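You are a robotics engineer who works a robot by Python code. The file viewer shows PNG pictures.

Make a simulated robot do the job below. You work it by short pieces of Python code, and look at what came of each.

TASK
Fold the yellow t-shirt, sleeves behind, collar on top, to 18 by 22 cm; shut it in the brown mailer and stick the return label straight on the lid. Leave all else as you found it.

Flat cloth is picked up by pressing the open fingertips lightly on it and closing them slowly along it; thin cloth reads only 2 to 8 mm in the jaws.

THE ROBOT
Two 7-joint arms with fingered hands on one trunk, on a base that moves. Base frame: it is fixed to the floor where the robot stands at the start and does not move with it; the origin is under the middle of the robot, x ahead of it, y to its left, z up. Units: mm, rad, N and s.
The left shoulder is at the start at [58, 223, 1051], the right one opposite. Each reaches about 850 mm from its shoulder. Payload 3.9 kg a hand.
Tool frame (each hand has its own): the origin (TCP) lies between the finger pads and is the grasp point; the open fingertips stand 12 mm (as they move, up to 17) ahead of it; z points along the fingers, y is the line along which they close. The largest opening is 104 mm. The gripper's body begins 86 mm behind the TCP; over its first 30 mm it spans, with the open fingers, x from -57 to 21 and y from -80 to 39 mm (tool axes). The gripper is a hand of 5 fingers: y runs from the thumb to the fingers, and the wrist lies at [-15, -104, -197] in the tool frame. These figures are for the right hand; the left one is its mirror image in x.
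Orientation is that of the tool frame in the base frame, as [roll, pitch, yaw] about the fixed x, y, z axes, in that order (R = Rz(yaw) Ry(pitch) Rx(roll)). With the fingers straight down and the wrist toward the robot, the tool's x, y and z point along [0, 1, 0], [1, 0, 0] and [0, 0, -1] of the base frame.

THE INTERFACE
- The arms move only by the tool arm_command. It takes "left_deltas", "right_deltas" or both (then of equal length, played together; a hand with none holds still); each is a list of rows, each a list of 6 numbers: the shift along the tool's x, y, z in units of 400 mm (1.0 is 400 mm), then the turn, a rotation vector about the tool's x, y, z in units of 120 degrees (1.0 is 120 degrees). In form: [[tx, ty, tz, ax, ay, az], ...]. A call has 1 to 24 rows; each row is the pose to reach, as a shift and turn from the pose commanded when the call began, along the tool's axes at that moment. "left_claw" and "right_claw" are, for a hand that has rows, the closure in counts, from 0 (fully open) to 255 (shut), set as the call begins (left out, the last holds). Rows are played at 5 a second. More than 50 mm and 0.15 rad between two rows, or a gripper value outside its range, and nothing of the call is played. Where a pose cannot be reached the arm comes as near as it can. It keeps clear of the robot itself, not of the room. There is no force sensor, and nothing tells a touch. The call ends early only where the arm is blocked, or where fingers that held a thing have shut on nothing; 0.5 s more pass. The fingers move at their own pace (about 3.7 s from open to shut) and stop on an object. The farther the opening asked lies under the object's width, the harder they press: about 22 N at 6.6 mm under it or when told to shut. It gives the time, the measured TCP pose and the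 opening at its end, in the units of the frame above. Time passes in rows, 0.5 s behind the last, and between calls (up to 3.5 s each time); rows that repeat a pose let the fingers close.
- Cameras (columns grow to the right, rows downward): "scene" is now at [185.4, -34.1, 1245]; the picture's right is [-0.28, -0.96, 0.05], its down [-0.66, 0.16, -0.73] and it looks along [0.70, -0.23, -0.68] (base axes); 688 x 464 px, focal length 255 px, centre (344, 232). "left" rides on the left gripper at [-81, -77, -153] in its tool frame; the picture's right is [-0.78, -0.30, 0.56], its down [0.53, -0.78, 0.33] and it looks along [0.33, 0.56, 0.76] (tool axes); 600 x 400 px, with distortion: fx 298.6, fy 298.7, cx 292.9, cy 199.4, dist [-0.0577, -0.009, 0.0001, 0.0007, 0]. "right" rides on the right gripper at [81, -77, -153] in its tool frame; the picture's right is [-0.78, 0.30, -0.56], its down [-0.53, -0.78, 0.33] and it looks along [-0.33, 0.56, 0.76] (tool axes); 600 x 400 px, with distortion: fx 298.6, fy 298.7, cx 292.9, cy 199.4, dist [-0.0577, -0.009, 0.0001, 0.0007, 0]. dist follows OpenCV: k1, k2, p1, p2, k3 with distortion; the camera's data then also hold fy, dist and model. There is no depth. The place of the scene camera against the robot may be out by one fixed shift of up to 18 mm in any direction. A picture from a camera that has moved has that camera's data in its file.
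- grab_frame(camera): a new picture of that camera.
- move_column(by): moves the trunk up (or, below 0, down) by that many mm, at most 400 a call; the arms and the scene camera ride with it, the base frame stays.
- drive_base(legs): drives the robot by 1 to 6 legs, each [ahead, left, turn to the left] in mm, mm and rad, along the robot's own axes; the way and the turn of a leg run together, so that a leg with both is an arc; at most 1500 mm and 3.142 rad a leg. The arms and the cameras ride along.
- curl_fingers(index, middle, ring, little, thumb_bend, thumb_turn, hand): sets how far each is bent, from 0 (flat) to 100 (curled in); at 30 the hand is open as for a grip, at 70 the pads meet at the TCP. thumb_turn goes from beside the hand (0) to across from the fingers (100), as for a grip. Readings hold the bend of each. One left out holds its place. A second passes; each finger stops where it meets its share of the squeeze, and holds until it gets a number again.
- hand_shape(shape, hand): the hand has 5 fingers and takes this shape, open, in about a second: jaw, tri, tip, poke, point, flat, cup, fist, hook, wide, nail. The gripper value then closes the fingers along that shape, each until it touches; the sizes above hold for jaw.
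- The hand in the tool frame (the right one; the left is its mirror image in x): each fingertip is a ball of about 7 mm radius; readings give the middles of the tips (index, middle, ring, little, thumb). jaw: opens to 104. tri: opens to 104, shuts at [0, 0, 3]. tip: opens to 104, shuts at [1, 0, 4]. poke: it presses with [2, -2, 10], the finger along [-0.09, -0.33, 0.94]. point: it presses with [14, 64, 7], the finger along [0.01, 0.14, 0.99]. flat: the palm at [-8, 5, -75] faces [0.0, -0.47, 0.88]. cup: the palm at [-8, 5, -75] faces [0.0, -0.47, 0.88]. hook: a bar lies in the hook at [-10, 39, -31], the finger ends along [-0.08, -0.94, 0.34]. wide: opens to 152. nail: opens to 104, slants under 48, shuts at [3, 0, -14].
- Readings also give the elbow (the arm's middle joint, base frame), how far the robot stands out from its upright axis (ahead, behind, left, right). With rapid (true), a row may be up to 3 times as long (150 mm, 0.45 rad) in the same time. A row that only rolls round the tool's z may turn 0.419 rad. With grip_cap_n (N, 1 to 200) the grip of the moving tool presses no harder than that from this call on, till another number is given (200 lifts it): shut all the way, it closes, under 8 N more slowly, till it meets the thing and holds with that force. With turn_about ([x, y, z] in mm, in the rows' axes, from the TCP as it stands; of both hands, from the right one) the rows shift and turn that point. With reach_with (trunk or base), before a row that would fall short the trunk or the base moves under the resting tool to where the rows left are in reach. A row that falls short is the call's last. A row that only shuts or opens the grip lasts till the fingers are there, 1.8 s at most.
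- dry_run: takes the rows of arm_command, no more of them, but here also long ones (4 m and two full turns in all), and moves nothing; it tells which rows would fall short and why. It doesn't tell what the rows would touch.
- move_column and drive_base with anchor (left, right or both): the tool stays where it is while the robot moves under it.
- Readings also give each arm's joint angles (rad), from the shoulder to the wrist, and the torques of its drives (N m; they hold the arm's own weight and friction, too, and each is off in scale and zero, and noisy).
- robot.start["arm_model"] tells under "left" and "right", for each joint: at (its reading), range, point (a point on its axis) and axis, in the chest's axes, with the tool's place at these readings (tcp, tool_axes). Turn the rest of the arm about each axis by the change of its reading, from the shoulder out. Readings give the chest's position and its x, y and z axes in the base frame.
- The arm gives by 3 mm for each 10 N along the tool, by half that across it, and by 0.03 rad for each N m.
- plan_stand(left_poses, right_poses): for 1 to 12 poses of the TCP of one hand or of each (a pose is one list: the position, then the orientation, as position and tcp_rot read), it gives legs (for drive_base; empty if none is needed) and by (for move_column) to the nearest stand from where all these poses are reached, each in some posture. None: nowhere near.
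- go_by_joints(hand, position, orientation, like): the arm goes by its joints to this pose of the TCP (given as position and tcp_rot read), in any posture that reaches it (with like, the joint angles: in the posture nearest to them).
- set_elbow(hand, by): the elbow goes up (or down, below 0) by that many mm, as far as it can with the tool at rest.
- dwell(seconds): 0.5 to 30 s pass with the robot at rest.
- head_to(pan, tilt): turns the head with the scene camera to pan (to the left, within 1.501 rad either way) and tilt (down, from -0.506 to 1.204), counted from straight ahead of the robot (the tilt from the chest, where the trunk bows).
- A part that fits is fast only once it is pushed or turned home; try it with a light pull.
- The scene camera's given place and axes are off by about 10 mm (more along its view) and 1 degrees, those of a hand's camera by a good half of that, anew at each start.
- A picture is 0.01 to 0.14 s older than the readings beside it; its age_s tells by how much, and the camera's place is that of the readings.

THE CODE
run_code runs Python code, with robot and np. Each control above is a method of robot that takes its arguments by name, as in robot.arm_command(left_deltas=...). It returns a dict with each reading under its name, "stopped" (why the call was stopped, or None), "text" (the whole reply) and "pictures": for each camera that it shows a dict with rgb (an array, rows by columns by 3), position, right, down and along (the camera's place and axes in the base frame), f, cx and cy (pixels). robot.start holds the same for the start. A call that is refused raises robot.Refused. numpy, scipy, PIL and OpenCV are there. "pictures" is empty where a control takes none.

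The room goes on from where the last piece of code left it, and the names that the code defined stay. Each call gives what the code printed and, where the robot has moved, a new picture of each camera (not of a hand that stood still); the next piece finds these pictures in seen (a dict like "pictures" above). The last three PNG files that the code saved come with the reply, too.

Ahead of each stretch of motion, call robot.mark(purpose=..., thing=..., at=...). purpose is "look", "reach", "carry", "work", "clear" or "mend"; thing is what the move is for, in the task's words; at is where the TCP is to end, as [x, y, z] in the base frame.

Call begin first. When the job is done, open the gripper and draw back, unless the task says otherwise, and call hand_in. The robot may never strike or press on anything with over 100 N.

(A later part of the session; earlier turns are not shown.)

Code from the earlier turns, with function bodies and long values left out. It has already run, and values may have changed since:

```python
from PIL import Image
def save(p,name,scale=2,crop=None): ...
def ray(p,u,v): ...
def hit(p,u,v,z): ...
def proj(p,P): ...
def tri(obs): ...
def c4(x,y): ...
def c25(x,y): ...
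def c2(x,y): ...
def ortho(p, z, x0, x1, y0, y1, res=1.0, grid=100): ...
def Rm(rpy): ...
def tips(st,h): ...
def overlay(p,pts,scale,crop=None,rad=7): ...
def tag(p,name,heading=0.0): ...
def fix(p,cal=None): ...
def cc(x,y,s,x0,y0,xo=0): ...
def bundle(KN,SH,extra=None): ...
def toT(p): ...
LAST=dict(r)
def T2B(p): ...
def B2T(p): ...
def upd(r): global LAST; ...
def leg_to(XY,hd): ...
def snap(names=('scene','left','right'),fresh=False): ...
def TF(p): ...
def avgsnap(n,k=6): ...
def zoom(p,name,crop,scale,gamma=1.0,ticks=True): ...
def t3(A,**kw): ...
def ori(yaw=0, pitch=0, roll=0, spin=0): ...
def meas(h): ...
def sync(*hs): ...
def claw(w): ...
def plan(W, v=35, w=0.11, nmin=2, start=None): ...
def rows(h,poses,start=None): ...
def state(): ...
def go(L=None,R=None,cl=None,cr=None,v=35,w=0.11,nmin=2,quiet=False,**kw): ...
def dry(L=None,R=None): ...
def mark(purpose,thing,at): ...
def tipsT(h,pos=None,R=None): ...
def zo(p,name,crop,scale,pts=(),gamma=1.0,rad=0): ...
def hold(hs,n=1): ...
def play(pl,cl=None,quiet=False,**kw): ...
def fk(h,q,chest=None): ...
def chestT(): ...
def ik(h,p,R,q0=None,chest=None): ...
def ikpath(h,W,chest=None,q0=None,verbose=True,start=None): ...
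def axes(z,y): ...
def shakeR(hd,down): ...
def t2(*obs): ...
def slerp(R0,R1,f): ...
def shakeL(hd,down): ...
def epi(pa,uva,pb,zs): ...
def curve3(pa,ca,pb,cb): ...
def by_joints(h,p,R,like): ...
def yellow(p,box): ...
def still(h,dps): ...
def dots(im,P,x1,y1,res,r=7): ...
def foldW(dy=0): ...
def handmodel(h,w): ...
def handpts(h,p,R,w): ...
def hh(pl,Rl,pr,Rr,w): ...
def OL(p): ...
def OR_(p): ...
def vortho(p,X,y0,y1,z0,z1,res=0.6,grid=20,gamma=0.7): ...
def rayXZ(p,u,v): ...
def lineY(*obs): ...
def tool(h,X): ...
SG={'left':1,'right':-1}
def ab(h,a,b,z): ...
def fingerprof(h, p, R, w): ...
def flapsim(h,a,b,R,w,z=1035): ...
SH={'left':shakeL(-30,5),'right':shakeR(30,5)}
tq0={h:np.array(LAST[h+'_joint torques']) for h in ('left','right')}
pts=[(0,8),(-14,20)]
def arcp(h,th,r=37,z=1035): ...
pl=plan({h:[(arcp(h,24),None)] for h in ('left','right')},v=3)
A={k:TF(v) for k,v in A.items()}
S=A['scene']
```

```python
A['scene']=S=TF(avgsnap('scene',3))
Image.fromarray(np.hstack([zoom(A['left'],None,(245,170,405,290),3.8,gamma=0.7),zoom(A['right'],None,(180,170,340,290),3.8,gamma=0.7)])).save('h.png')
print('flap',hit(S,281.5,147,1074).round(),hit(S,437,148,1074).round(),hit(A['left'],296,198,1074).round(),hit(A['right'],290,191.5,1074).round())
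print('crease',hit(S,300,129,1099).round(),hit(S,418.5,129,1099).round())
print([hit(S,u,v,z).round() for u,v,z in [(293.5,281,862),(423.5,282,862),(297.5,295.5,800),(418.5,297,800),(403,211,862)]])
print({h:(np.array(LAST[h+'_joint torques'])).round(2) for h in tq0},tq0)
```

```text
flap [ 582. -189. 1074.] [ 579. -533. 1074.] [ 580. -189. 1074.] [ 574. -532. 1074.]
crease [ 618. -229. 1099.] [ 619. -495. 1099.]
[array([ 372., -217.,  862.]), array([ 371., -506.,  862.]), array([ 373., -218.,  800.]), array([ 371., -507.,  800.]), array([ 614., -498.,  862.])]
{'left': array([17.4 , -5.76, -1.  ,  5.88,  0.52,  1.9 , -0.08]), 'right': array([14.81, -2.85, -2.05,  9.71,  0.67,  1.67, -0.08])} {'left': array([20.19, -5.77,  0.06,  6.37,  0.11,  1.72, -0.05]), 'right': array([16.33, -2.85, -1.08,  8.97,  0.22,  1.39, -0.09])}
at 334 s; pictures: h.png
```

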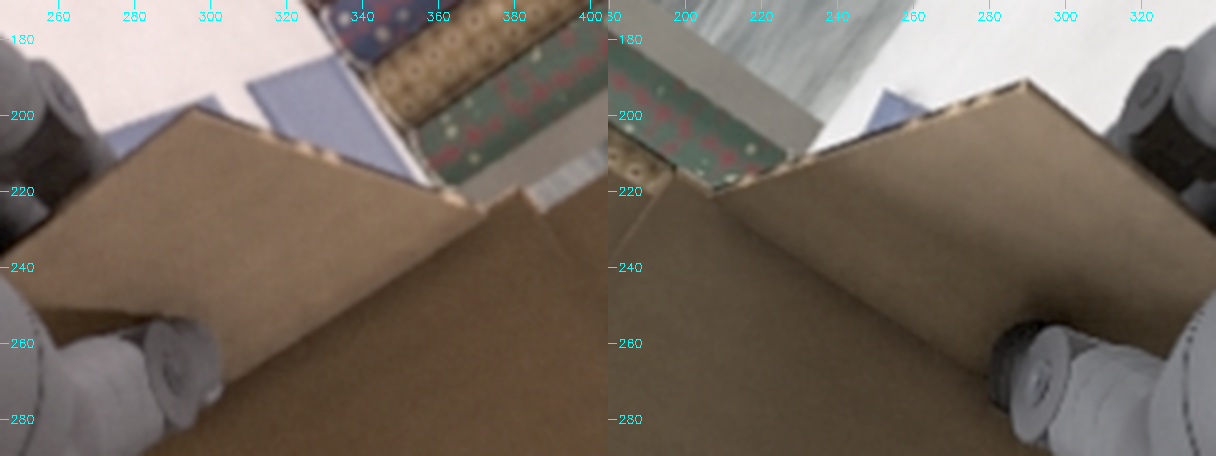

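```python
YC={'left':-228.5,'right':-494.5}
go(L=[((608,-225,1035),None),((615,-233,1035),None)],R=[((608,-496,1035),None),((615,-488,1035),None)],v=5)
A=snap(['scene','left','right'],fresh=True);A={k:TF(v) for k,v in A.items()}
S=A['scene']
zoom(S,'s.png',(265,90,445,300),4.5,gamma=0.7)
print(tipsT('left').round(),tipsT('right').round(),{h:(np.array(LAST[h+'_joint torques'])).round(2) for h in tq0})
```

```text
left [ 612.9 -222.2 1036.9] err [-2.1 10.8  1.9] rot err 0.025 w 2.6 q [ 0.71  0.15 -0.54  1.58 -0.56 -0.93  2.38] elb [159. -65. 913.]
right [ 613.3 -499.1 1035.7] err [ -1.7 -11.1   0.7] rot err 0.019 w 2.2 q [ 0.67  0.26 -0.44  1.63 -0.42 -0.84  2.31] elb [ 144. -627.  911.]
t 336.1 chest [ -93. -327. 1161.] [-277.0, 115.0]
[[ 617. -218. 1042.]
 [ 618. -218. 1025.]
 [ 613. -217. 1009.]
 [ 604. -204.  995.]
 [ 612. -229. 1037.]] [[ 620. -503. 1040.]
 [ 618. -503. 1023.]
 [ 614. -505. 1009.]
 [ 608. -523.  994.]
 [ 612. -494. 1037.]] {'left': array([ 18.1 , -11.78,  -4.2 ,   6.87,   1.29,   3.24,  -0.2 ]), 'right': array([15.8 , -6.72, -5.53, 12.56,  1.15,  2.89, -0.19])}
at 336 s; pictures: scene, right, left, s.png
```

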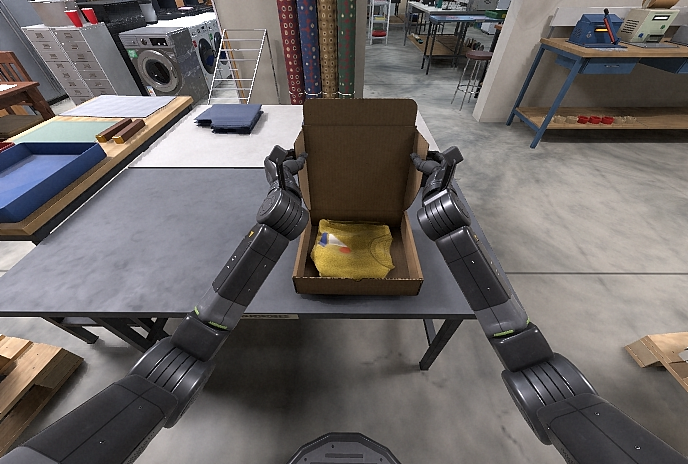

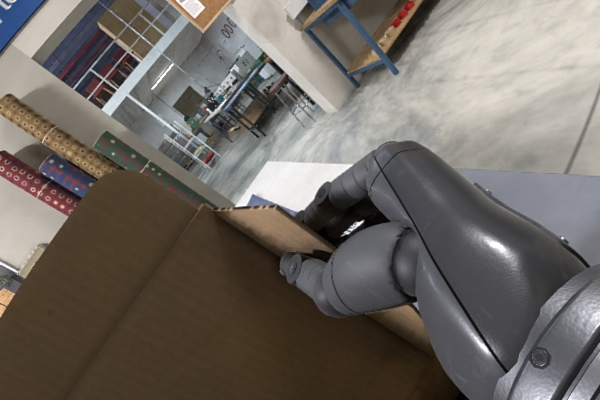

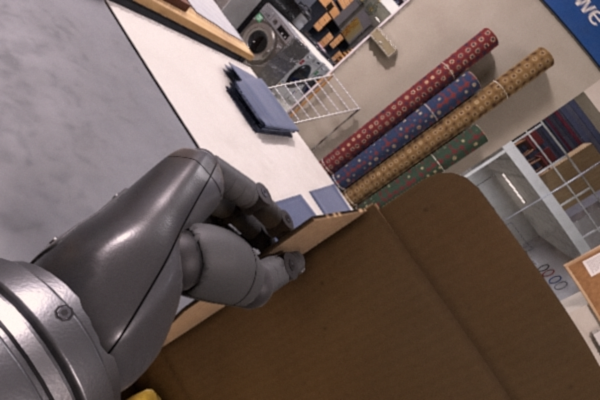

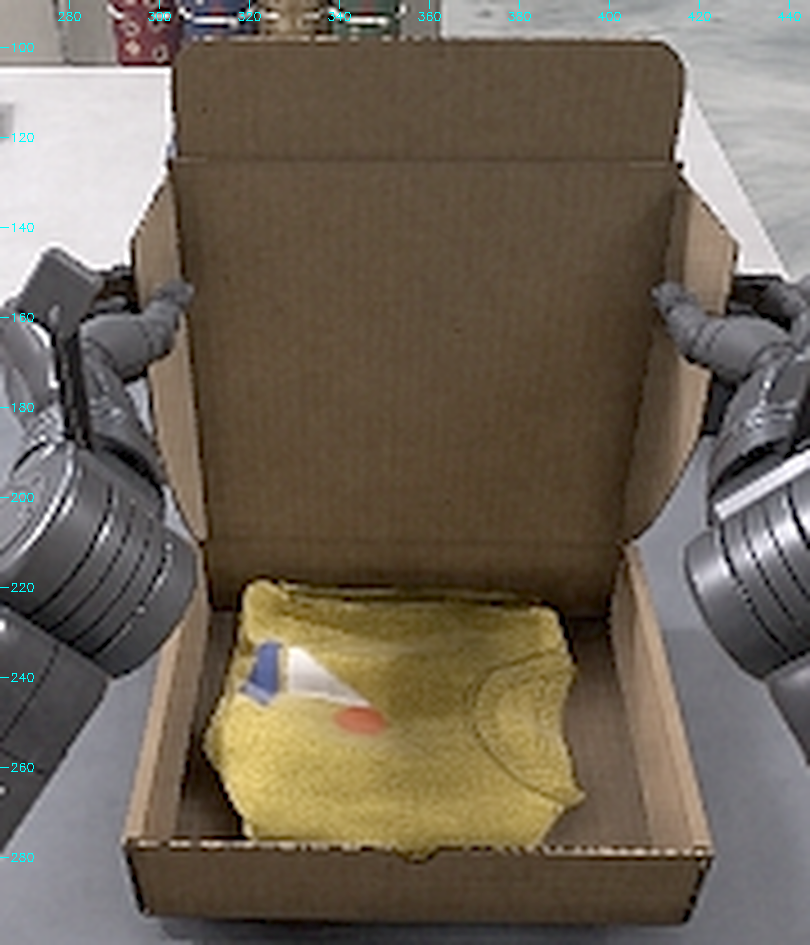

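```python
YM=-361.
def mir(p): return np.array([p[0],2*YM-p[1],p[2]])
pts=[(612,-221,1035),(606,-213,1035),(597,-210,1035)]
go(L=[(p,None) for p in pts],R=[(mir(p),None) for p in pts],cl=claw(32),cr=claw(32),v=4)
A=snap(['scene','left','right'],fresh=True);A={k:TF(v) for k,v in A.items()}
S=A['scene']
zoom(S,'s.png',(265,90,445,305),4.5,gamma=0.7)
print(tipsT('left').round(),tipsT('right').round(),{h:(np.array(LAST[h+'_joint torques'])).round(2) for h in tq0})
```

```text
left [ 595.2 -209.8 1036.2] err [-1.8  0.2  1.2] rot err 0.001 w 32.6 q [ 0.66  0.21 -0.54  1.68 -0.5  -0.94  2.37] elb [146. -46. 906.]
right [ 595.5 -511.3 1035.4] err [-1.5  0.7  0.4] rot err 0.004 w 34.4 q [ 0.61  0.31 -0.42  1.71 -0.36 -0.84  2.28] elb [ 128. -644.  905.]
t 338.6 chest [ -93. -327. 1162.] [-277.0, 115.0]
[[ 611. -193. 1042.]
 [ 609. -191. 1024.]
 [ 606. -188. 1009.]
 [ 595. -180.  995.]
 [ 586. -232. 1035.]] [[ 612. -530. 1040.]
 [ 609. -529. 1024.]
 [ 605. -533. 1008.]
 [ 595. -542.  995.]
 [ 586. -489. 1035.]] {'left': array([18.42,  0.64,  3.02,  5.51, -0.53,  0.77, -0.1 ]), 'right': array([15.05,  2.22,  2.74,  7.56, -0.48,  0.66, -0.13])}
at 339 s; pictures: scene, right, left, s.png
```

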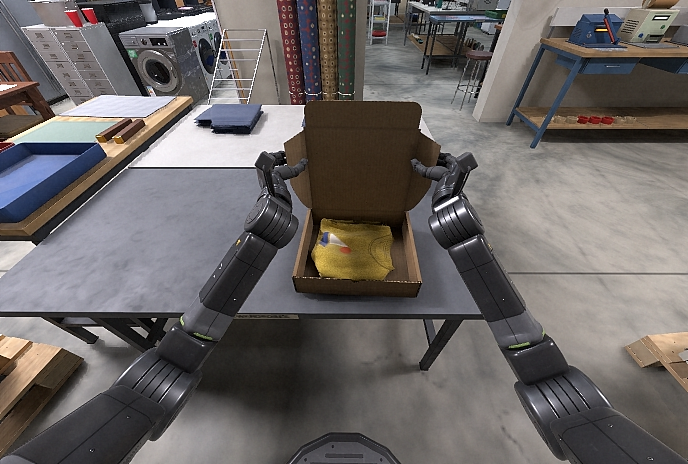

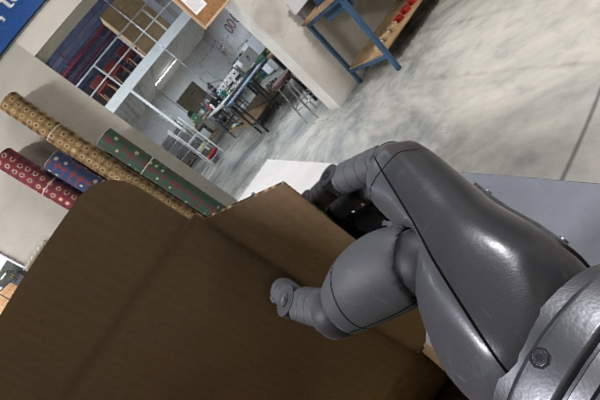

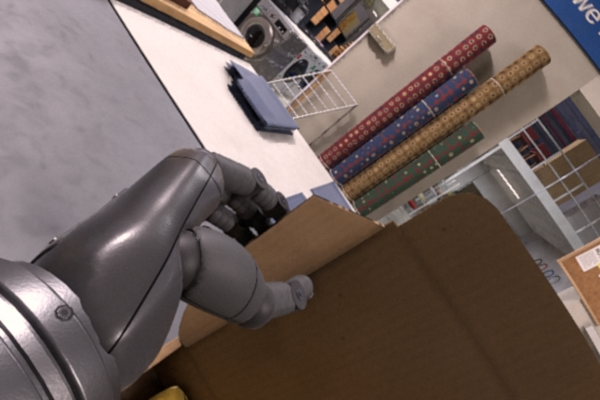

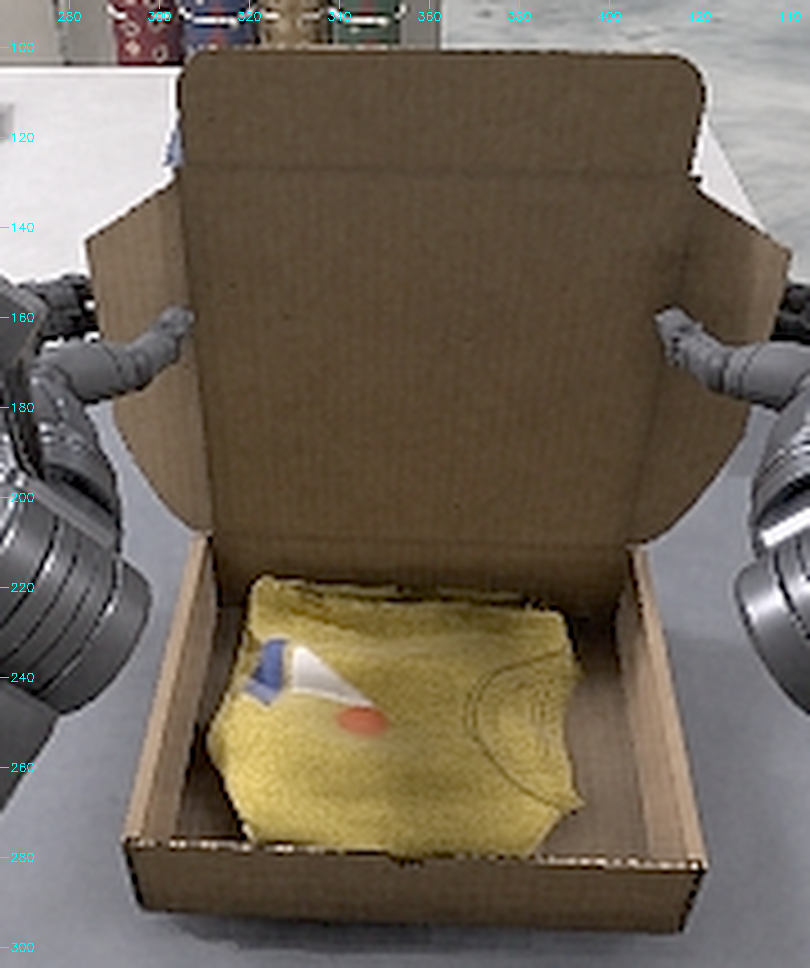

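```python
A['scene']=S=TF(avgsnap('scene',3))
print('flap',hit(S,283.5,143,1074).round(),hit(S,440.5,146,1074).round(),hit(A['left'],314,194.5,1074).round(),hit(A['right'],285,181.5,1074).round())
print('crease',hit(S,303,126.5,1099).round(),hit(S,420.5,129,1099).round())
print([hit(S,u,v,z).round() for u,v,z in [(292,276.5,862),(421.5,282,862),(296,291.5,800),(416.5,297,800),(310,208.5,862),(405,211,862)]])
```

```text
flap [ 602. -190. 1074.] [ 589. -544. 1074.] [ 600. -189. 1074.] [ 583. -542. 1074.]
crease [ 632. -234. 1099.] [ 620. -500. 1099.]
[array([ 385., -212.,  862.]), array([ 372., -501.,  862.]), array([ 384., -212.,  800.]), array([ 371., -503.,  800.]), array([ 624., -228.,  862.]), array([ 615., -504.,  862.])]
at 339 s; pictures: none, as the robot has not moved
```

```python
CR={'left':np.array([630.,-232.5]),'right':np.array([618.5,-501.])};BA=np.radians(-2.5)
def arcq(h,th,r=39,n=0,z=1035,ba=None,c=None):
    t=np.radians(th);ba=BA if ba is None else ba;c=CR[h] if c is None else c
    v=np.array([-r*np.sin(t)+n*np.cos(t),SG[h]*(r*np.cos(t)+n*np.sin(t))])
    v=np.array([[np.cos(ba),-np.sin(ba)],[np.sin(ba),np.cos(ba)]])@v
    return np.array([c[0]+v[0],c[1]+v[1],z])
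off={h:-(SH[h]@np.array([0,0,3.5]))*[1,1,0]+[2,0,0] for h in SH}
print([ (arcq(h,37)+off[h]).round() for h in SH])
go(L=[(arcq('left',37)+off['left'],None)],R=[(arcq('right',36)+off['right'],None)],v=8,quiet=True)
play(hold(['left','right'],2),{'left':255,'right':255})
print(tipsT('left').round(),tipsT('right').round())
```

```text
[array([ 607., -199., 1035.]), array([ 593., -533., 1035.])]
left [ 604.6 -200.4 1036.7] err [-2.3 -1.8  1.7] rot err 0.007 w 0.0 q [ 0.68  0.22 -0.52  1.64 -0.48 -0.9   2.36] elb [150. -41. 910.]
right [ 592.  -532.  1036.8] err [-1.2  1.3  1.8] rot err 0.010 w 0.0 q [ 0.61  0.38 -0.41  1.73 -0.31 -0.82  2.28] elb [ 123. -664.  909.]
t 342.3 chest [ -93. -327. 1162.] [-277.0, 115.0]
[[ 610. -199. 1041.]
 [ 609. -198. 1025.]
 [ 605. -197. 1011.]
 [ 595. -186.  995.]
 [ 603. -210. 1036.]] [[ 595. -533. 1039.]
 [ 597. -533. 1024.]
 [ 593. -538. 1010.]
 [ 580. -543.  995.]
 [ 588. -522. 1037.]]
at 342 s; pictures: scene, right, left
```

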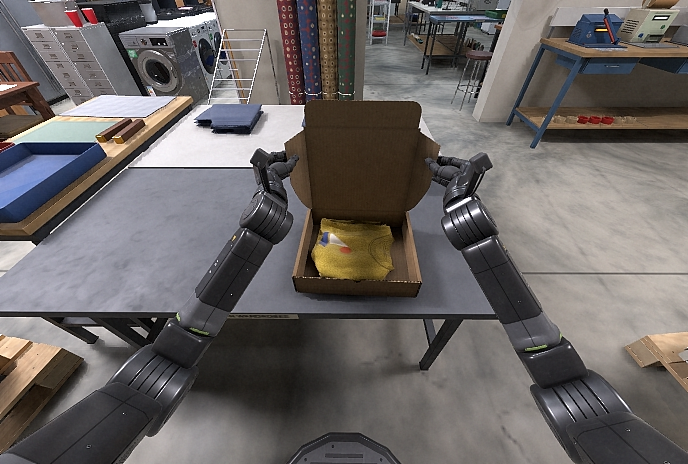

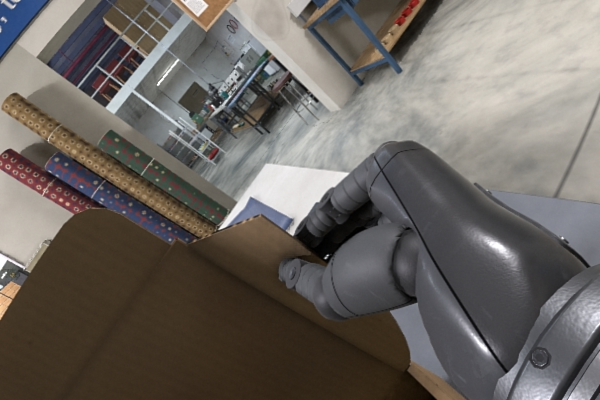

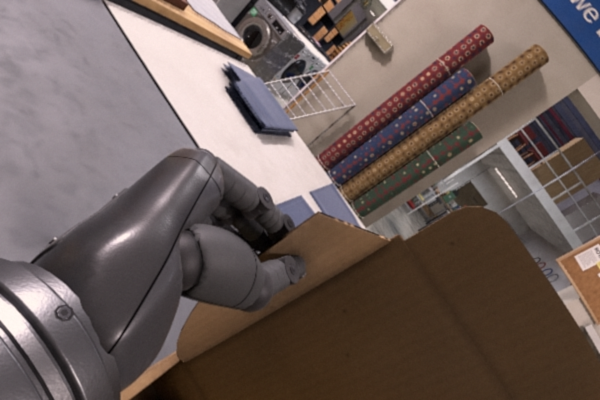

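```python
C1={'left':np.array([633.,-229.]),'right':np.array([633.,-495.])}
W={}
for h in SH:
    W[h]=[]
    for f,t in ((.3,55),(.65,75),(1,96)):
        W[h].append((arcq(h,t,38,ba=BA*(1-f),c=CR[h]*(1-f)+C1[h]*f)+off[h]+np.array([0,-SG[h]*(2+4*f),0]),None))
go(L=W['left'],R=W['right'],v=7)
A=snap(['scene','left','right'],fresh=True);A={k:TF(v) for k,v in A.items()}
S=A['scene']
zoom(S,'s.png',(265,90,445,305),4.5,gamma=0.7)
print(tipsT('left').round(),tipsT('right').round(),{h:(np.array(LAST[h+'_joint torques'])).round(2) for h in tq0},LAST['left_bend'],LAST['right_bend'])
```

```text
left [ 592.7 -225.5 1037.1] err [-1.5 11.8  2.1] rot err 0.036 w 0.7 q [ 0.7   0.19 -0.61  1.66 -0.56 -1.01  2.43] elb [154. -53. 912.]
right [ 592.4 -497.2 1036.5] err [ -1.8 -10.5   1.5] rot err 0.032 w 1.1 q [ 0.62  0.26 -0.44  1.72 -0.44 -0.89  2.29] elb [ 131. -627.  901.]
t 344.4 chest [ -94. -327. 1162.] [-277.0, 115.0]
[[ 598. -223. 1042.]
 [ 598. -221. 1024.]
 [ 593. -221. 1011.]
 [ 582. -214.  997.]
 [ 591. -234. 1037.]] [[ 598. -499. 1040.]
 [ 599. -502. 1024.]
 [ 592. -502. 1010.]
 [ 577. -506.  996.]
 [ 590. -489. 1037.]] {'left': array([ 17.46, -11.53,  -4.07,   7.45,   1.31,   3.62,  -0.15]), 'right': array([13.45, -6.29, -6.15, 10.06,  1.74,  2.63, -0.21])} [71.0, 70.0, 71.0, 71.0, 68.0, 100.0] [71.0, 69.0, 71.0, 72.0, 68.0, 100.0]
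at 344 s; pictures: scene, right, left, s.png
```

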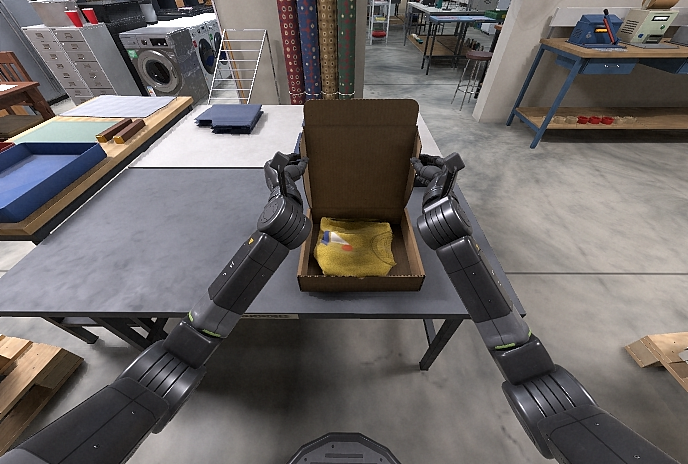

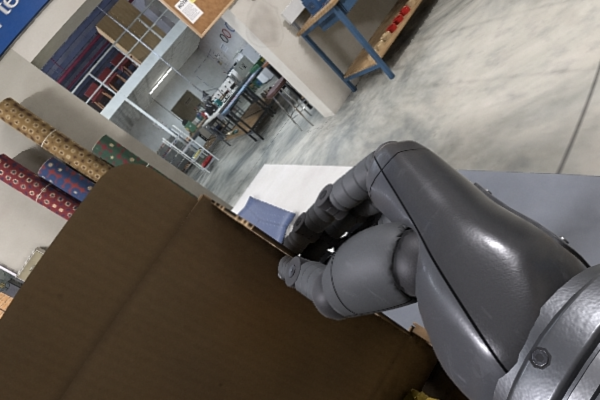

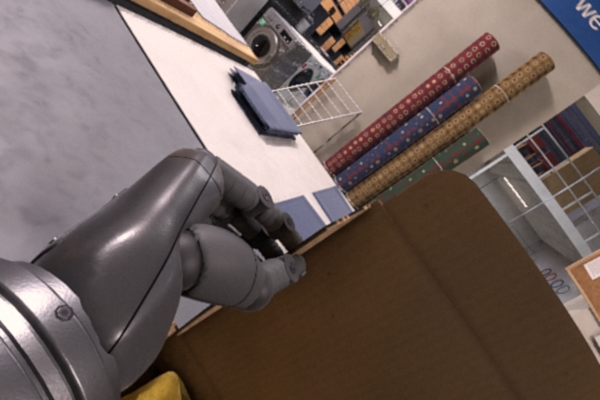

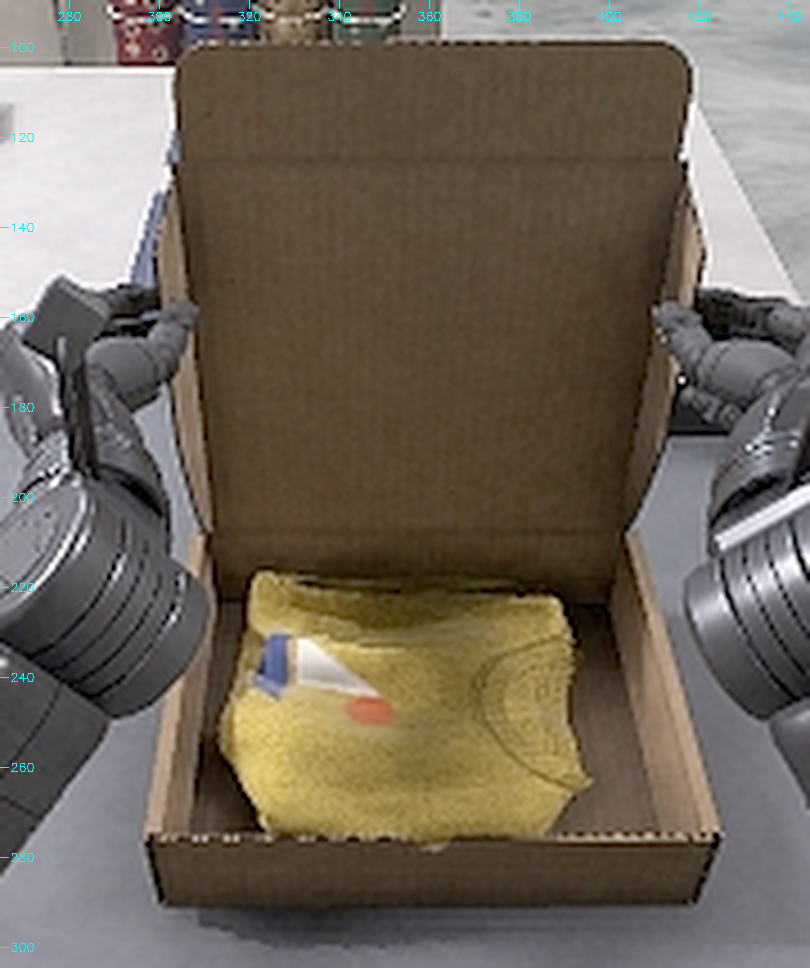

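```python
YM=-362.
pts=[(585,-249,1035),(583,-262,1035),(586,-276,1035)]
go(L=[(p,None) for p in pts],R=[(mir(p),None) for p in pts],cl=claw(36),cr=claw(36),v=[2.8,5,5])
A=snap(['scene','left','right'],fresh=True);A={k:TF(v) for k,v in A.items()}
S=A['scene']
zoom(S,'s.png',(265,90,445,305),4.5,gamma=0.7)
print(tipsT('left').round(),tipsT('right').round(),{h:(np.array(LAST[h+'_joint torques'])).round(2) for h in tq0},LAST['left_bend'],LAST['right_bend'])
```

```text
left [ 584.1 -275.8 1036.3] err [-1.9  0.2  1.3] rot err 0.001 w 34.0 q [ 0.7   0.11 -0.66  1.64 -0.62 -1.04  2.45] elb [158. -82. 911.]
right [ 584.2 -447.6 1035.1] err [-1.8  0.4  0.1] rot err 0.003 w 37.4 q [ 0.65  0.23 -0.55  1.72 -0.5  -0.96  2.38] elb [ 139. -616.  905.]
t 348.4 chest [ -93. -327. 1162.] [-277.0, 115.0]
[[ 601. -256. 1042.]
 [ 599. -256. 1025.]
 [ 596. -252. 1008.]
 [ 585. -244.  995.]
 [ 573. -300. 1036.]] [[ 600. -466. 1041.]
 [ 599. -468. 1023.]
 [ 595. -471. 1007.]
 [ 584. -480.  994.]
 [ 573. -423. 1034.]] {'left': array([19.42, -2.53,  2.85,  5.19, -0.63,  0.66, -0.09]), 'right': array([15.48,  0.8 ,  2.53,  8.16, -0.5 ,  0.64, -0.16])} [56.0, 56.0, 56.0, 56.0, 57.0, 100.0] [57.0, 56.0, 56.0, 56.0, 56.0, 100.0]
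at 348 s; pictures: scene, right, left, s.png
```

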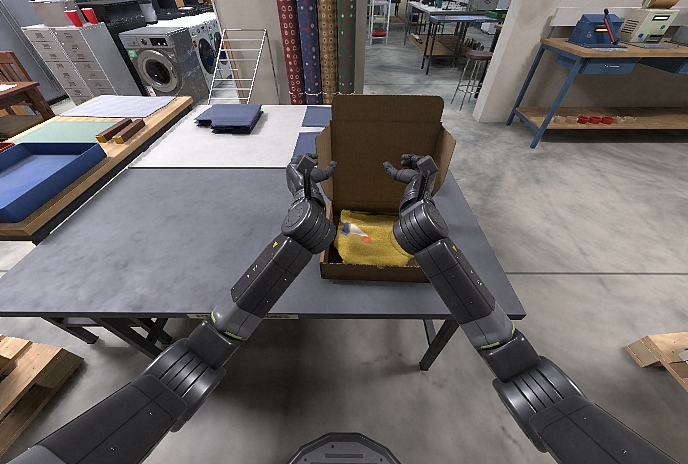

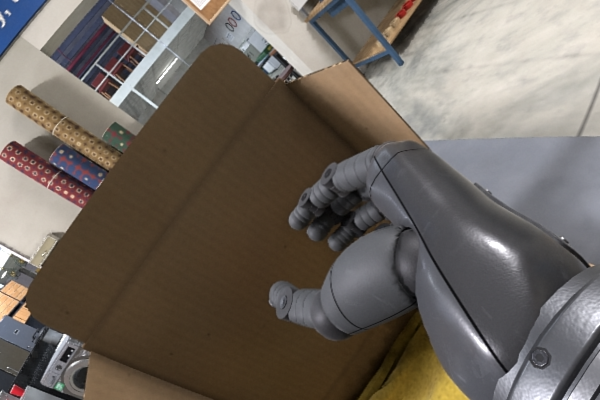

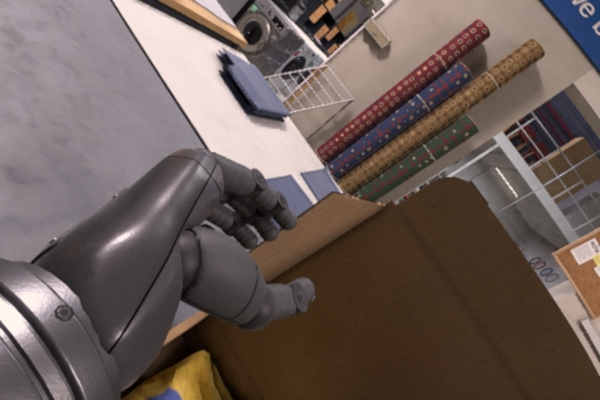

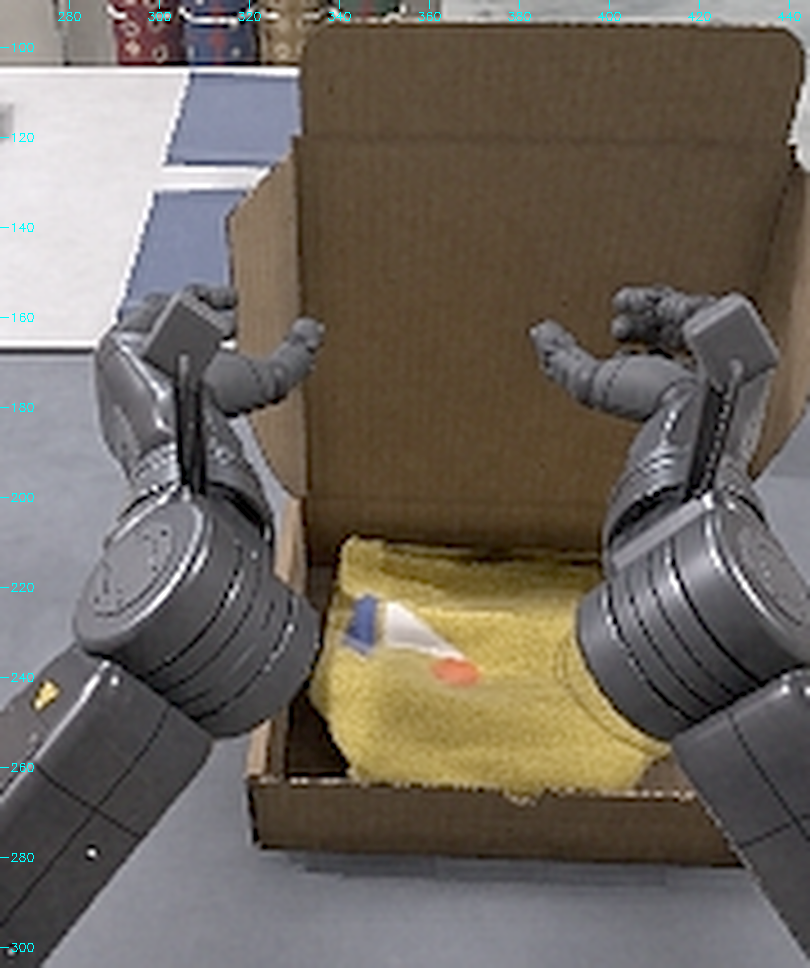

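```python
A['scene']=S=TF(avgsnap('scene',4))
zoom(S,'s.png',(300,85,480,295),4.5,gamma=0.7)
print('flap',hit(S,315,138,1074).round(),hit(S,456,141,1074).round(),hit(A['left'],333,192,1074).round(),hit(A['right'],349,60,1074).round())
print('crease',hit(S,330,120,1099).round(),hit(S,442,121,1099).round(),t3(A,left=(392,202),scene=(330,120)),t3(A,right=(277,79),scene=(442,121)))
print([hit(S,u,v,z).round() for u,v,z in [(319.5,262.5,862),(321,278,800),(400,280.5,800),(380,266.5,862),(330,200,862)]])
```

```text
flap [ 628. -260. 1074.] [ 614. -586. 1074.] [ 626. -259. 1074.] [ 606. -579. 1074.]
crease [ 670. -294. 1099.] [ 665. -560. 1099.] (array([ 676.7, -293.3, 1096.6]), [0.4, 0.4]) (array([ 674.6, -562.1, 1095.8]), [1.6, 1.6])
[array([ 425., -271.,  862.]), array([ 424., -270.,  800.]), array([ 418., -470.,  800.]), array([ 414., -413.,  862.]), array([ 665., -285.,  862.])]
at 348 s; pictures: s.png
```

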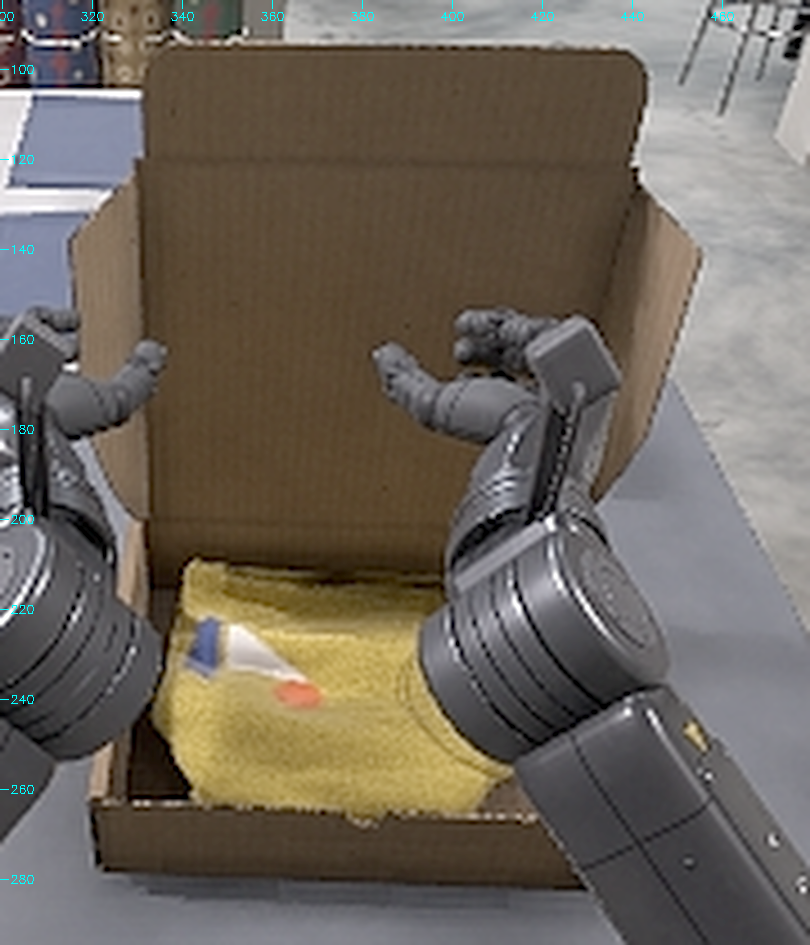

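```python
CR={'left':np.array([669.,-294.]),'right':np.array([664.,-560.])};BA=np.radians(-1.4)
pLp=arcq('left',53,38)+off['left'];print(pLp)
zL=SH['left'][:,2]
TC=np.array([667.5,-450,1098.5])
def tuckp(th,r=40,c=None):
    c=TC if c is None else c;t=np.radians(th);return c+np.array([-r*np.sin(t),0,r*np.cos(t)])
def OT(p): return ori(-1.4,p,0)
def tcp_for(pt,R): return pt-R@np.array([0,0,3.5])+np.array([2,0,-1])
L=[(pLp-42*zL+(0,-6,0),None),(pLp-36*zL,None),(pLp-18*zL,None),(pLp,None)]
R=[((580,-455,1085),slerp(SH['right'],OT(35),0.4)),((595,-452,1155),slerp(SH['right'],OT(35),0.85)),((655,-450,1166),OT(35)),(tcp_for(tuckp(0),OT(35)),None)]
ikpath('left',L);q=ikpath('right',R)
R2=[(tcp_for(tuckp(t),OT(p)),OT(p)) for t,p in ((20,50),(45,68),(70,85),(95,96),(120,100))]
ikpath('right',R2,q0=q,start=(R[-1][0],OT(35)))
pl=plan({'left':L,'right':R},30,0.13)
print([hh(a[0],a[1],b[0],b[1],40)[0] for a,b in zip(pl['left'],pl['right'])],[hh(pLp,SH['left'],p,Rr,0)[0] for p,Rr in R2])
for p,Rr in pl['right']:
    P_,r_,_=fingerprof('right',p,Rr,45);m=P_[:,2]-r_<1157
    print(p.round(),(P_[m,0]+r_[m]).max().round(),end='; ')
print()
for p,Rr in R2:
    P_,r_=handpts('right',p,Rr,0);print('low',(P_[:,2]-r_).min().round(),end=' ')
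r=dry(L=L+[(None,None)]*5,R=R+R2)
```

```text
[ 638.2  -268.65 1035.  ]
left [ 602. -254. 1039.] err 0.0 q [ 0.66  0.03 -0.49  1.59 -0.62 -0.9   2.3 ] margin 0.43 j2 elb [ 149. -104.  902.] wr [ 433. -238. 1037.]
left [ 607. -251. 1038.] err 0.0 q [ 0.66  0.02 -0.46  1.57 -0.62 -0.88  2.28] margin 0.42 j2 elb [ 150. -107.  903.] wr [ 438. -235. 1037.]
left [ 623. -260. 1037.] err 0.0 q [ 0.7  -0.01 -0.47  1.48 -0.64 -0.85  2.32] margin 0.39 j2 elb [ 160. -115.  912.] wr [ 454. -244. 1035.]
left [ 638. -269. 1035.] err 0.0 q [ 0.75 -0.03 -0.48  1.39 -0.67 -0.83  2.37] margin 0.37 j2 elb [ 171. -122.  922.] wr [ 469. -253. 1033.]
right [ 580. -455. 1085.] err 0.0 q [ 0.86  0.37 -0.6   1.8  -0.12 -1.12  1.67] margin 0.71 j4 elb [ 180. -659.  960.] wr [ 416. -486. 1119.]
right [ 595. -452. 1155.] err 0.0 q [ 1.3   0.44 -0.83  1.64  0.26 -1.29  1.05] margin 0.71 j6 elb [ 237. -675. 1079.] wr [ 444. -473. 1229.]
right [ 655. -450. 1166.] err 0.0 q [ 1.47  0.33 -0.93  1.28  0.35 -1.15  0.78] margin 0.73 j2 elb [ 258. -640. 1126.] wr [ 508. -461. 1251.]
right [ 667. -450. 1140.] err 0.0 q [ 1.44  0.32 -0.96  1.23  0.32 -1.09  0.81] margin 0.72 j2 elb [ 257. -638. 1117.] wr [ 521. -461. 1225.]
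right [ 653. -450. 1137.] err 0.0 q [ 1.28  0.39 -0.95  1.45 -0.03 -0.98  1.02] margin 0.80 j2 elb [ 239. -661. 1069.] wr [ 489. -461. 1181.]
right [ 638. -450. 1127.] err 0.0 q [ 1.12  0.44 -1.    1.53 -0.58 -0.87  1.41] margin 0.84 j2 elb [ 216. -674. 1026.] wr [ 469. -461. 1118.]
right [ 628. -450. 1111.] err 0.0 q [ 1.04  0.43 -1.09  1.42 -1.18 -0.91  1.9 ] margin 0.83 j2 elb [ 205. -670. 1002.] wr [ 469. -461. 1054.]
right [ 626. -450. 1094.] err 0.0 q [ 1.03  0.38 -1.18  1.22 -1.5  -1.06  2.22] margin 0.78 j2 elb [ 208. -653.  995.] wr [ 481. -461. 1007.]
right [ 631. -450. 1077.] err 0.0 q [ 1.05  0.32 -1.23  1.07 -1.6  -1.16  2.36] margin 0.64 j7 elb [ 214. -636.  995.] wr [ 492. -461.  980.]
[103, 112, 122, 127, 125, 122, 120, 118, 117, 116, 113, 110, 107, 92, 82] [47, 41, 35, 51, 68]
[ 585. -449. 1038.] 611.0; [ 583. -451. 1047.] 610.0; [ 581. -453. 1057.] 609.0; [ 580. -454. 1067.] 609.0; [ 580. -455. 1078.] 609.0; [ 580. -455. 1089.] 610.0; [ 581. -455. 1102.] 612.0; [ 583. -454. 1117.] 614.0; [ 585. -454. 1131.] 617.0; [ 589. -453. 1143.] 622.0; [ 594. -452. 1153.] 623.0; [ 612. -451. 1160.] 597.0; [ 647. -450. 1166.] 631.0; [ 664. -450. 1152.] 648.0; [ 667. -450. 1140.] 702.0; 
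low 1122.0 low 1059.0 low 980.0 low 925.0 low 895.0 every row is in reach
left fingertips at the last pose, as now bent (base frame): [[699.0, -8.0, 1042.0], [697.0, -7.0, 1025.0], [692.0, -5.0, 1009.0], [679.0, -2.0, 996.0], [689.0, -58.0, 1036.0]]
right fingertips at the last pose, as now bent (base frame): [[744.0, -198.0, 1103.0], [749.0, -214.0, 1103.0], [752.0, -231.0, 1102.0], [744.0, -249.0, 1103.0], [754.0, -201.0, 1053.0]]
at 348 s; pictures: scene
```

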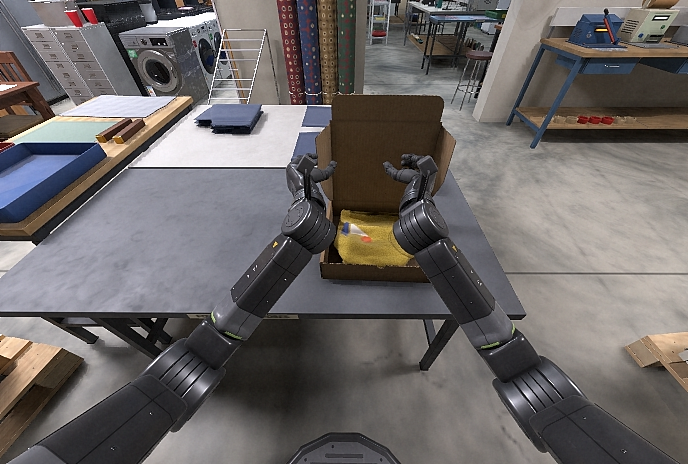

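```python
mark('reach','brown mailer',R[-1][0])
go(L=L,R=R,cr=claw(44),v=[30,30,25,12],w=0.13)
A=snap(['scene','left','right'],fresh=True);A={k:TF(v) for k,v in A.items()}
S=A['scene']
print(tipsT('left').round(),tipsT('right').round())
```

```text
left [ 636.9 -268.1 1036.3] err [-1.3  0.6  1.3] rot err 0.001 w 34.8 q [ 0.81  0.08 -0.64  1.42 -0.6  -0.92  2.5 ] elb [184. -89. 935.]
right [ 666.1 -449.5 1140.8] err [-1.4  0.4  0.4] rot err 0.002 w 44.8 q [ 1.47  0.34 -1.01  1.25  0.35 -1.09  0.85] elb [ 257. -645. 1125.]
t 352.7 chest [ -92. -327. 1162.] [-277.0, 115.0]
[[ 653. -249. 1042.]
 [ 652. -248. 1025.]
 [ 648. -244. 1008.]
 [ 638. -236.  995.]
 [ 626. -292. 1036.]] [[ 692. -444. 1154.]
 [ 691. -461. 1155.]
 [ 689. -478. 1158.]
 [ 684. -492. 1170.]
 [ 643. -450. 1121.]]
at 353 s; pictures: scene, right, left
```

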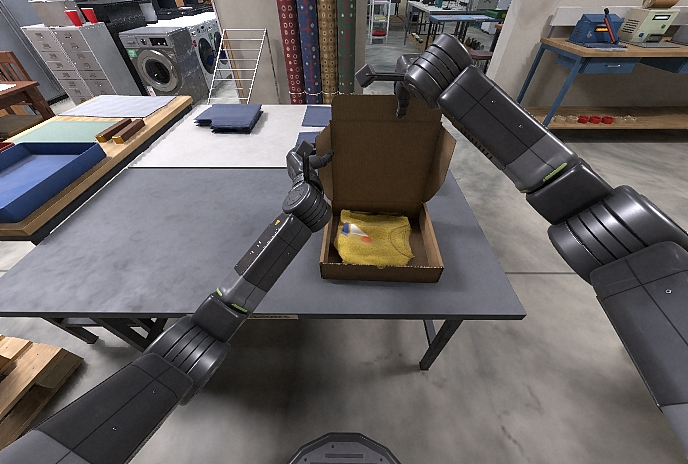

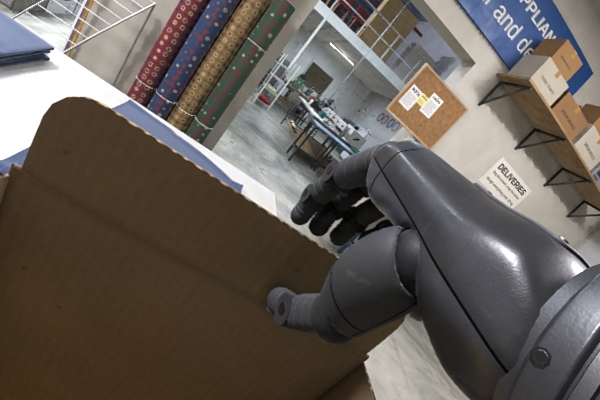

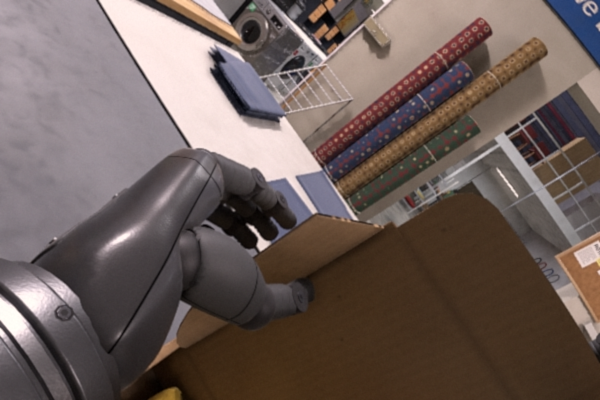

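```python
play(hold(['left','right'],2),{'left':255,'right':255})
mark('work','brown mailer',R2[-1][0])
go(R=R2[:3],v=10,w=0.1)
A=snap(['scene','left','right'],fresh=True);A={k:TF(v) for k,v in A.items()}
S=A['scene']
zoom(S,'s.png',(300,85,480,295),4.5,gamma=0.7)
print(tipsT('left').round(),tipsT('right').round())
```

```text
left [ 637.2 -268.3 1036.6] err [-1.   0.3  1.6] rot err 0.004 w 0.0 q [ 0.81  0.08 -0.64  1.42 -0.61 -0.92  2.5 ] elb [184. -89. 935.]
right [ 665.9 -449.3 1140.3] err [-1.6  0.6 -0.1] rot err 0.008 w 2.6 q [ 1.47  0.34 -1.01  1.25  0.36 -1.09  0.84] elb [ 257. -645. 1125.]
t 355.7 chest [ -91. -327. 1162.] [-277.0, 115.0]
left [ 636.8 -268.2 1036.1] err [-1.4  0.5  1.1] rot err 0.004 w 0.0 q [ 0.81  0.08 -0.64  1.41 -0.61 -0.92  2.5 ] elb [184. -89. 934.]
right [ 625.7 -448.6 1117.9] err [-2.7  1.3  6.4] rot err 0.010 w 0.7 q [ 1.01  0.42 -1.02  1.44 -1.2  -0.87  1.86] elb [ 202. -667.  992.]
t 358.2 chest [ -93. -327. 1161.] [-277.0, 115.0]
[[ 642. -268. 1041.]
 [ 642. -267. 1025.]
 [ 637. -265. 1007.]
 [ 626. -257.  993.]
 [ 636. -278. 1035.]] [[ 629. -443. 1122.]
 [ 629. -459. 1122.]
 [ 625. -476. 1123.]
 [ 613. -490. 1129.]
 [ 628. -449. 1109.]]
at 358 s; pictures: scene, right, left, s.png
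```

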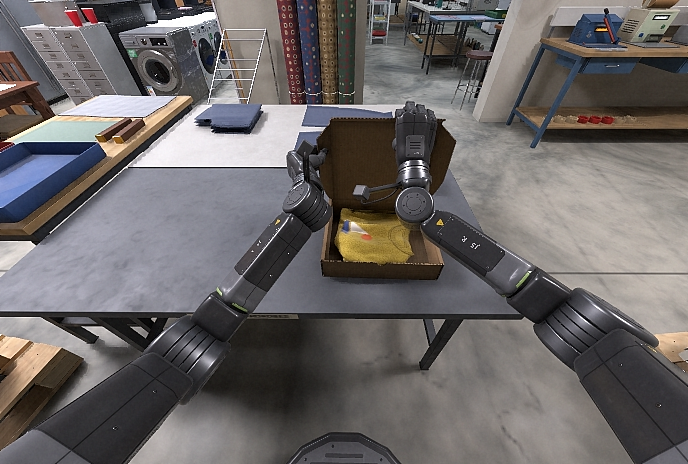

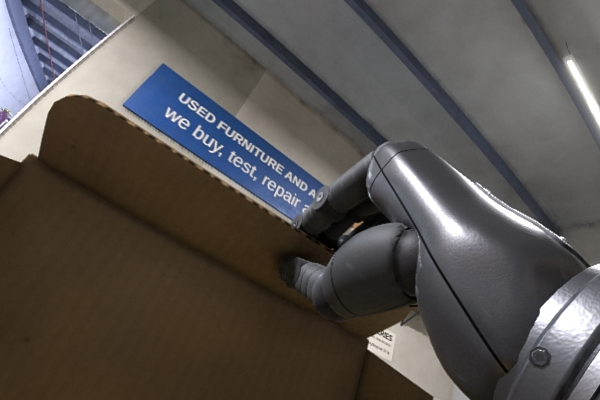

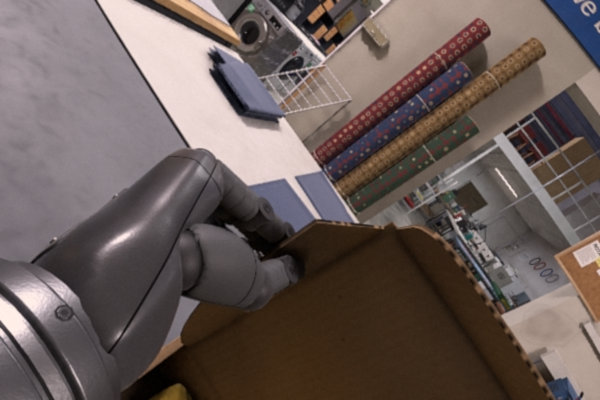

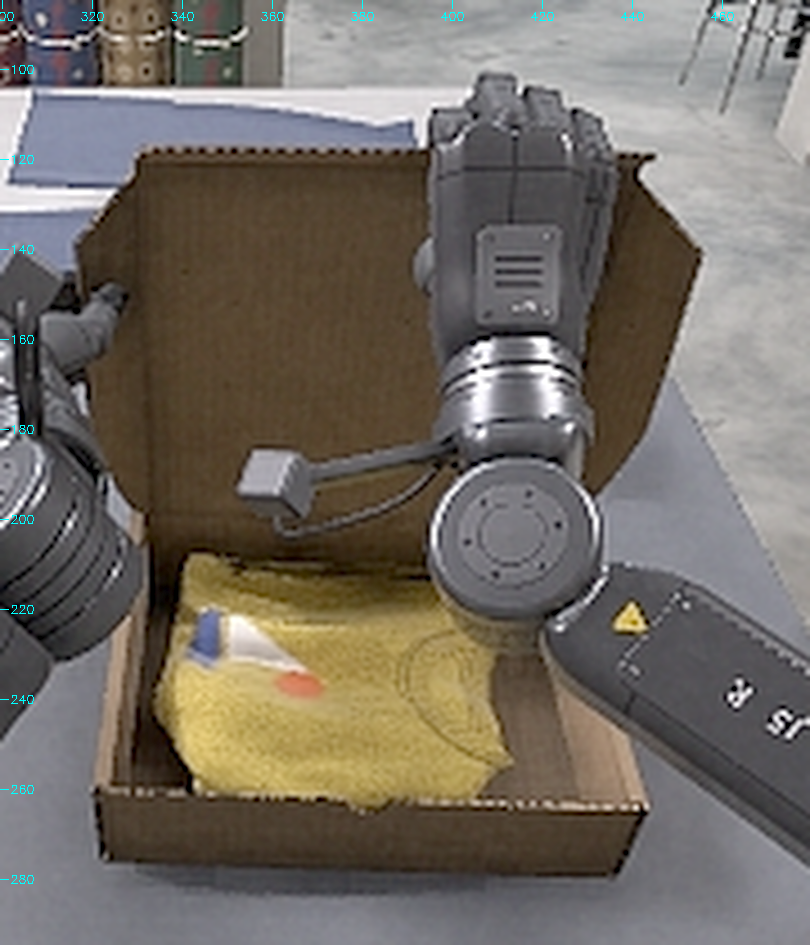

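```python
R3=[(tcp_for(tuckp(t),OT(p))+(0,0,-dz),OT(p)) for t,p,dz in ((95,98,6),(122,104,7))]
P_,r_=handpts('right',*R3[-1],0);print((P_[:,2]-r_).min())
go(R=R3,v=8,w=0.09)
A=snap(['scene','left','right'],fresh=True);A={k:TF(v) for k,v in A.items()}
S=A['scene']
zoom(S,'s.png',(300,85,480,295),4.5,gamma=0.7)
print(tipsT('left').round(),tipsT('right').round())
```

```text
874.8871338302348
left [ 636.5 -268.5 1036.8] err [-1.7  0.2  1.8] rot err 0.004 w 0.0 q [ 0.81  0.08 -0.64  1.41 -0.61 -0.91  2.5 ] elb [184. -89. 935.]
right [ 628.3 -448.3 1079. ] err [-3.9  1.7 10.5] rot err 0.030 w 0.0 q [ 1.02  0.27 -1.18  0.96 -1.77 -1.21  2.46] elb [ 215. -620.  986.]
t 360.2 chest [ -94. -327. 1161.] [-277.0, 115.0]
[[ 642. -268. 1042.]
 [ 641. -268. 1024.]
 [ 636. -264. 1008.]
 [ 625. -258.  995.]
 [ 634. -279. 1036.]] [[ 631. -444. 1083.]
 [ 631. -458. 1085.]
 [ 626. -476. 1084.]
 [ 613. -490. 1085.]
 [ 633. -449. 1071.]]
at 360 s; pictures: scene, right, s.png
```

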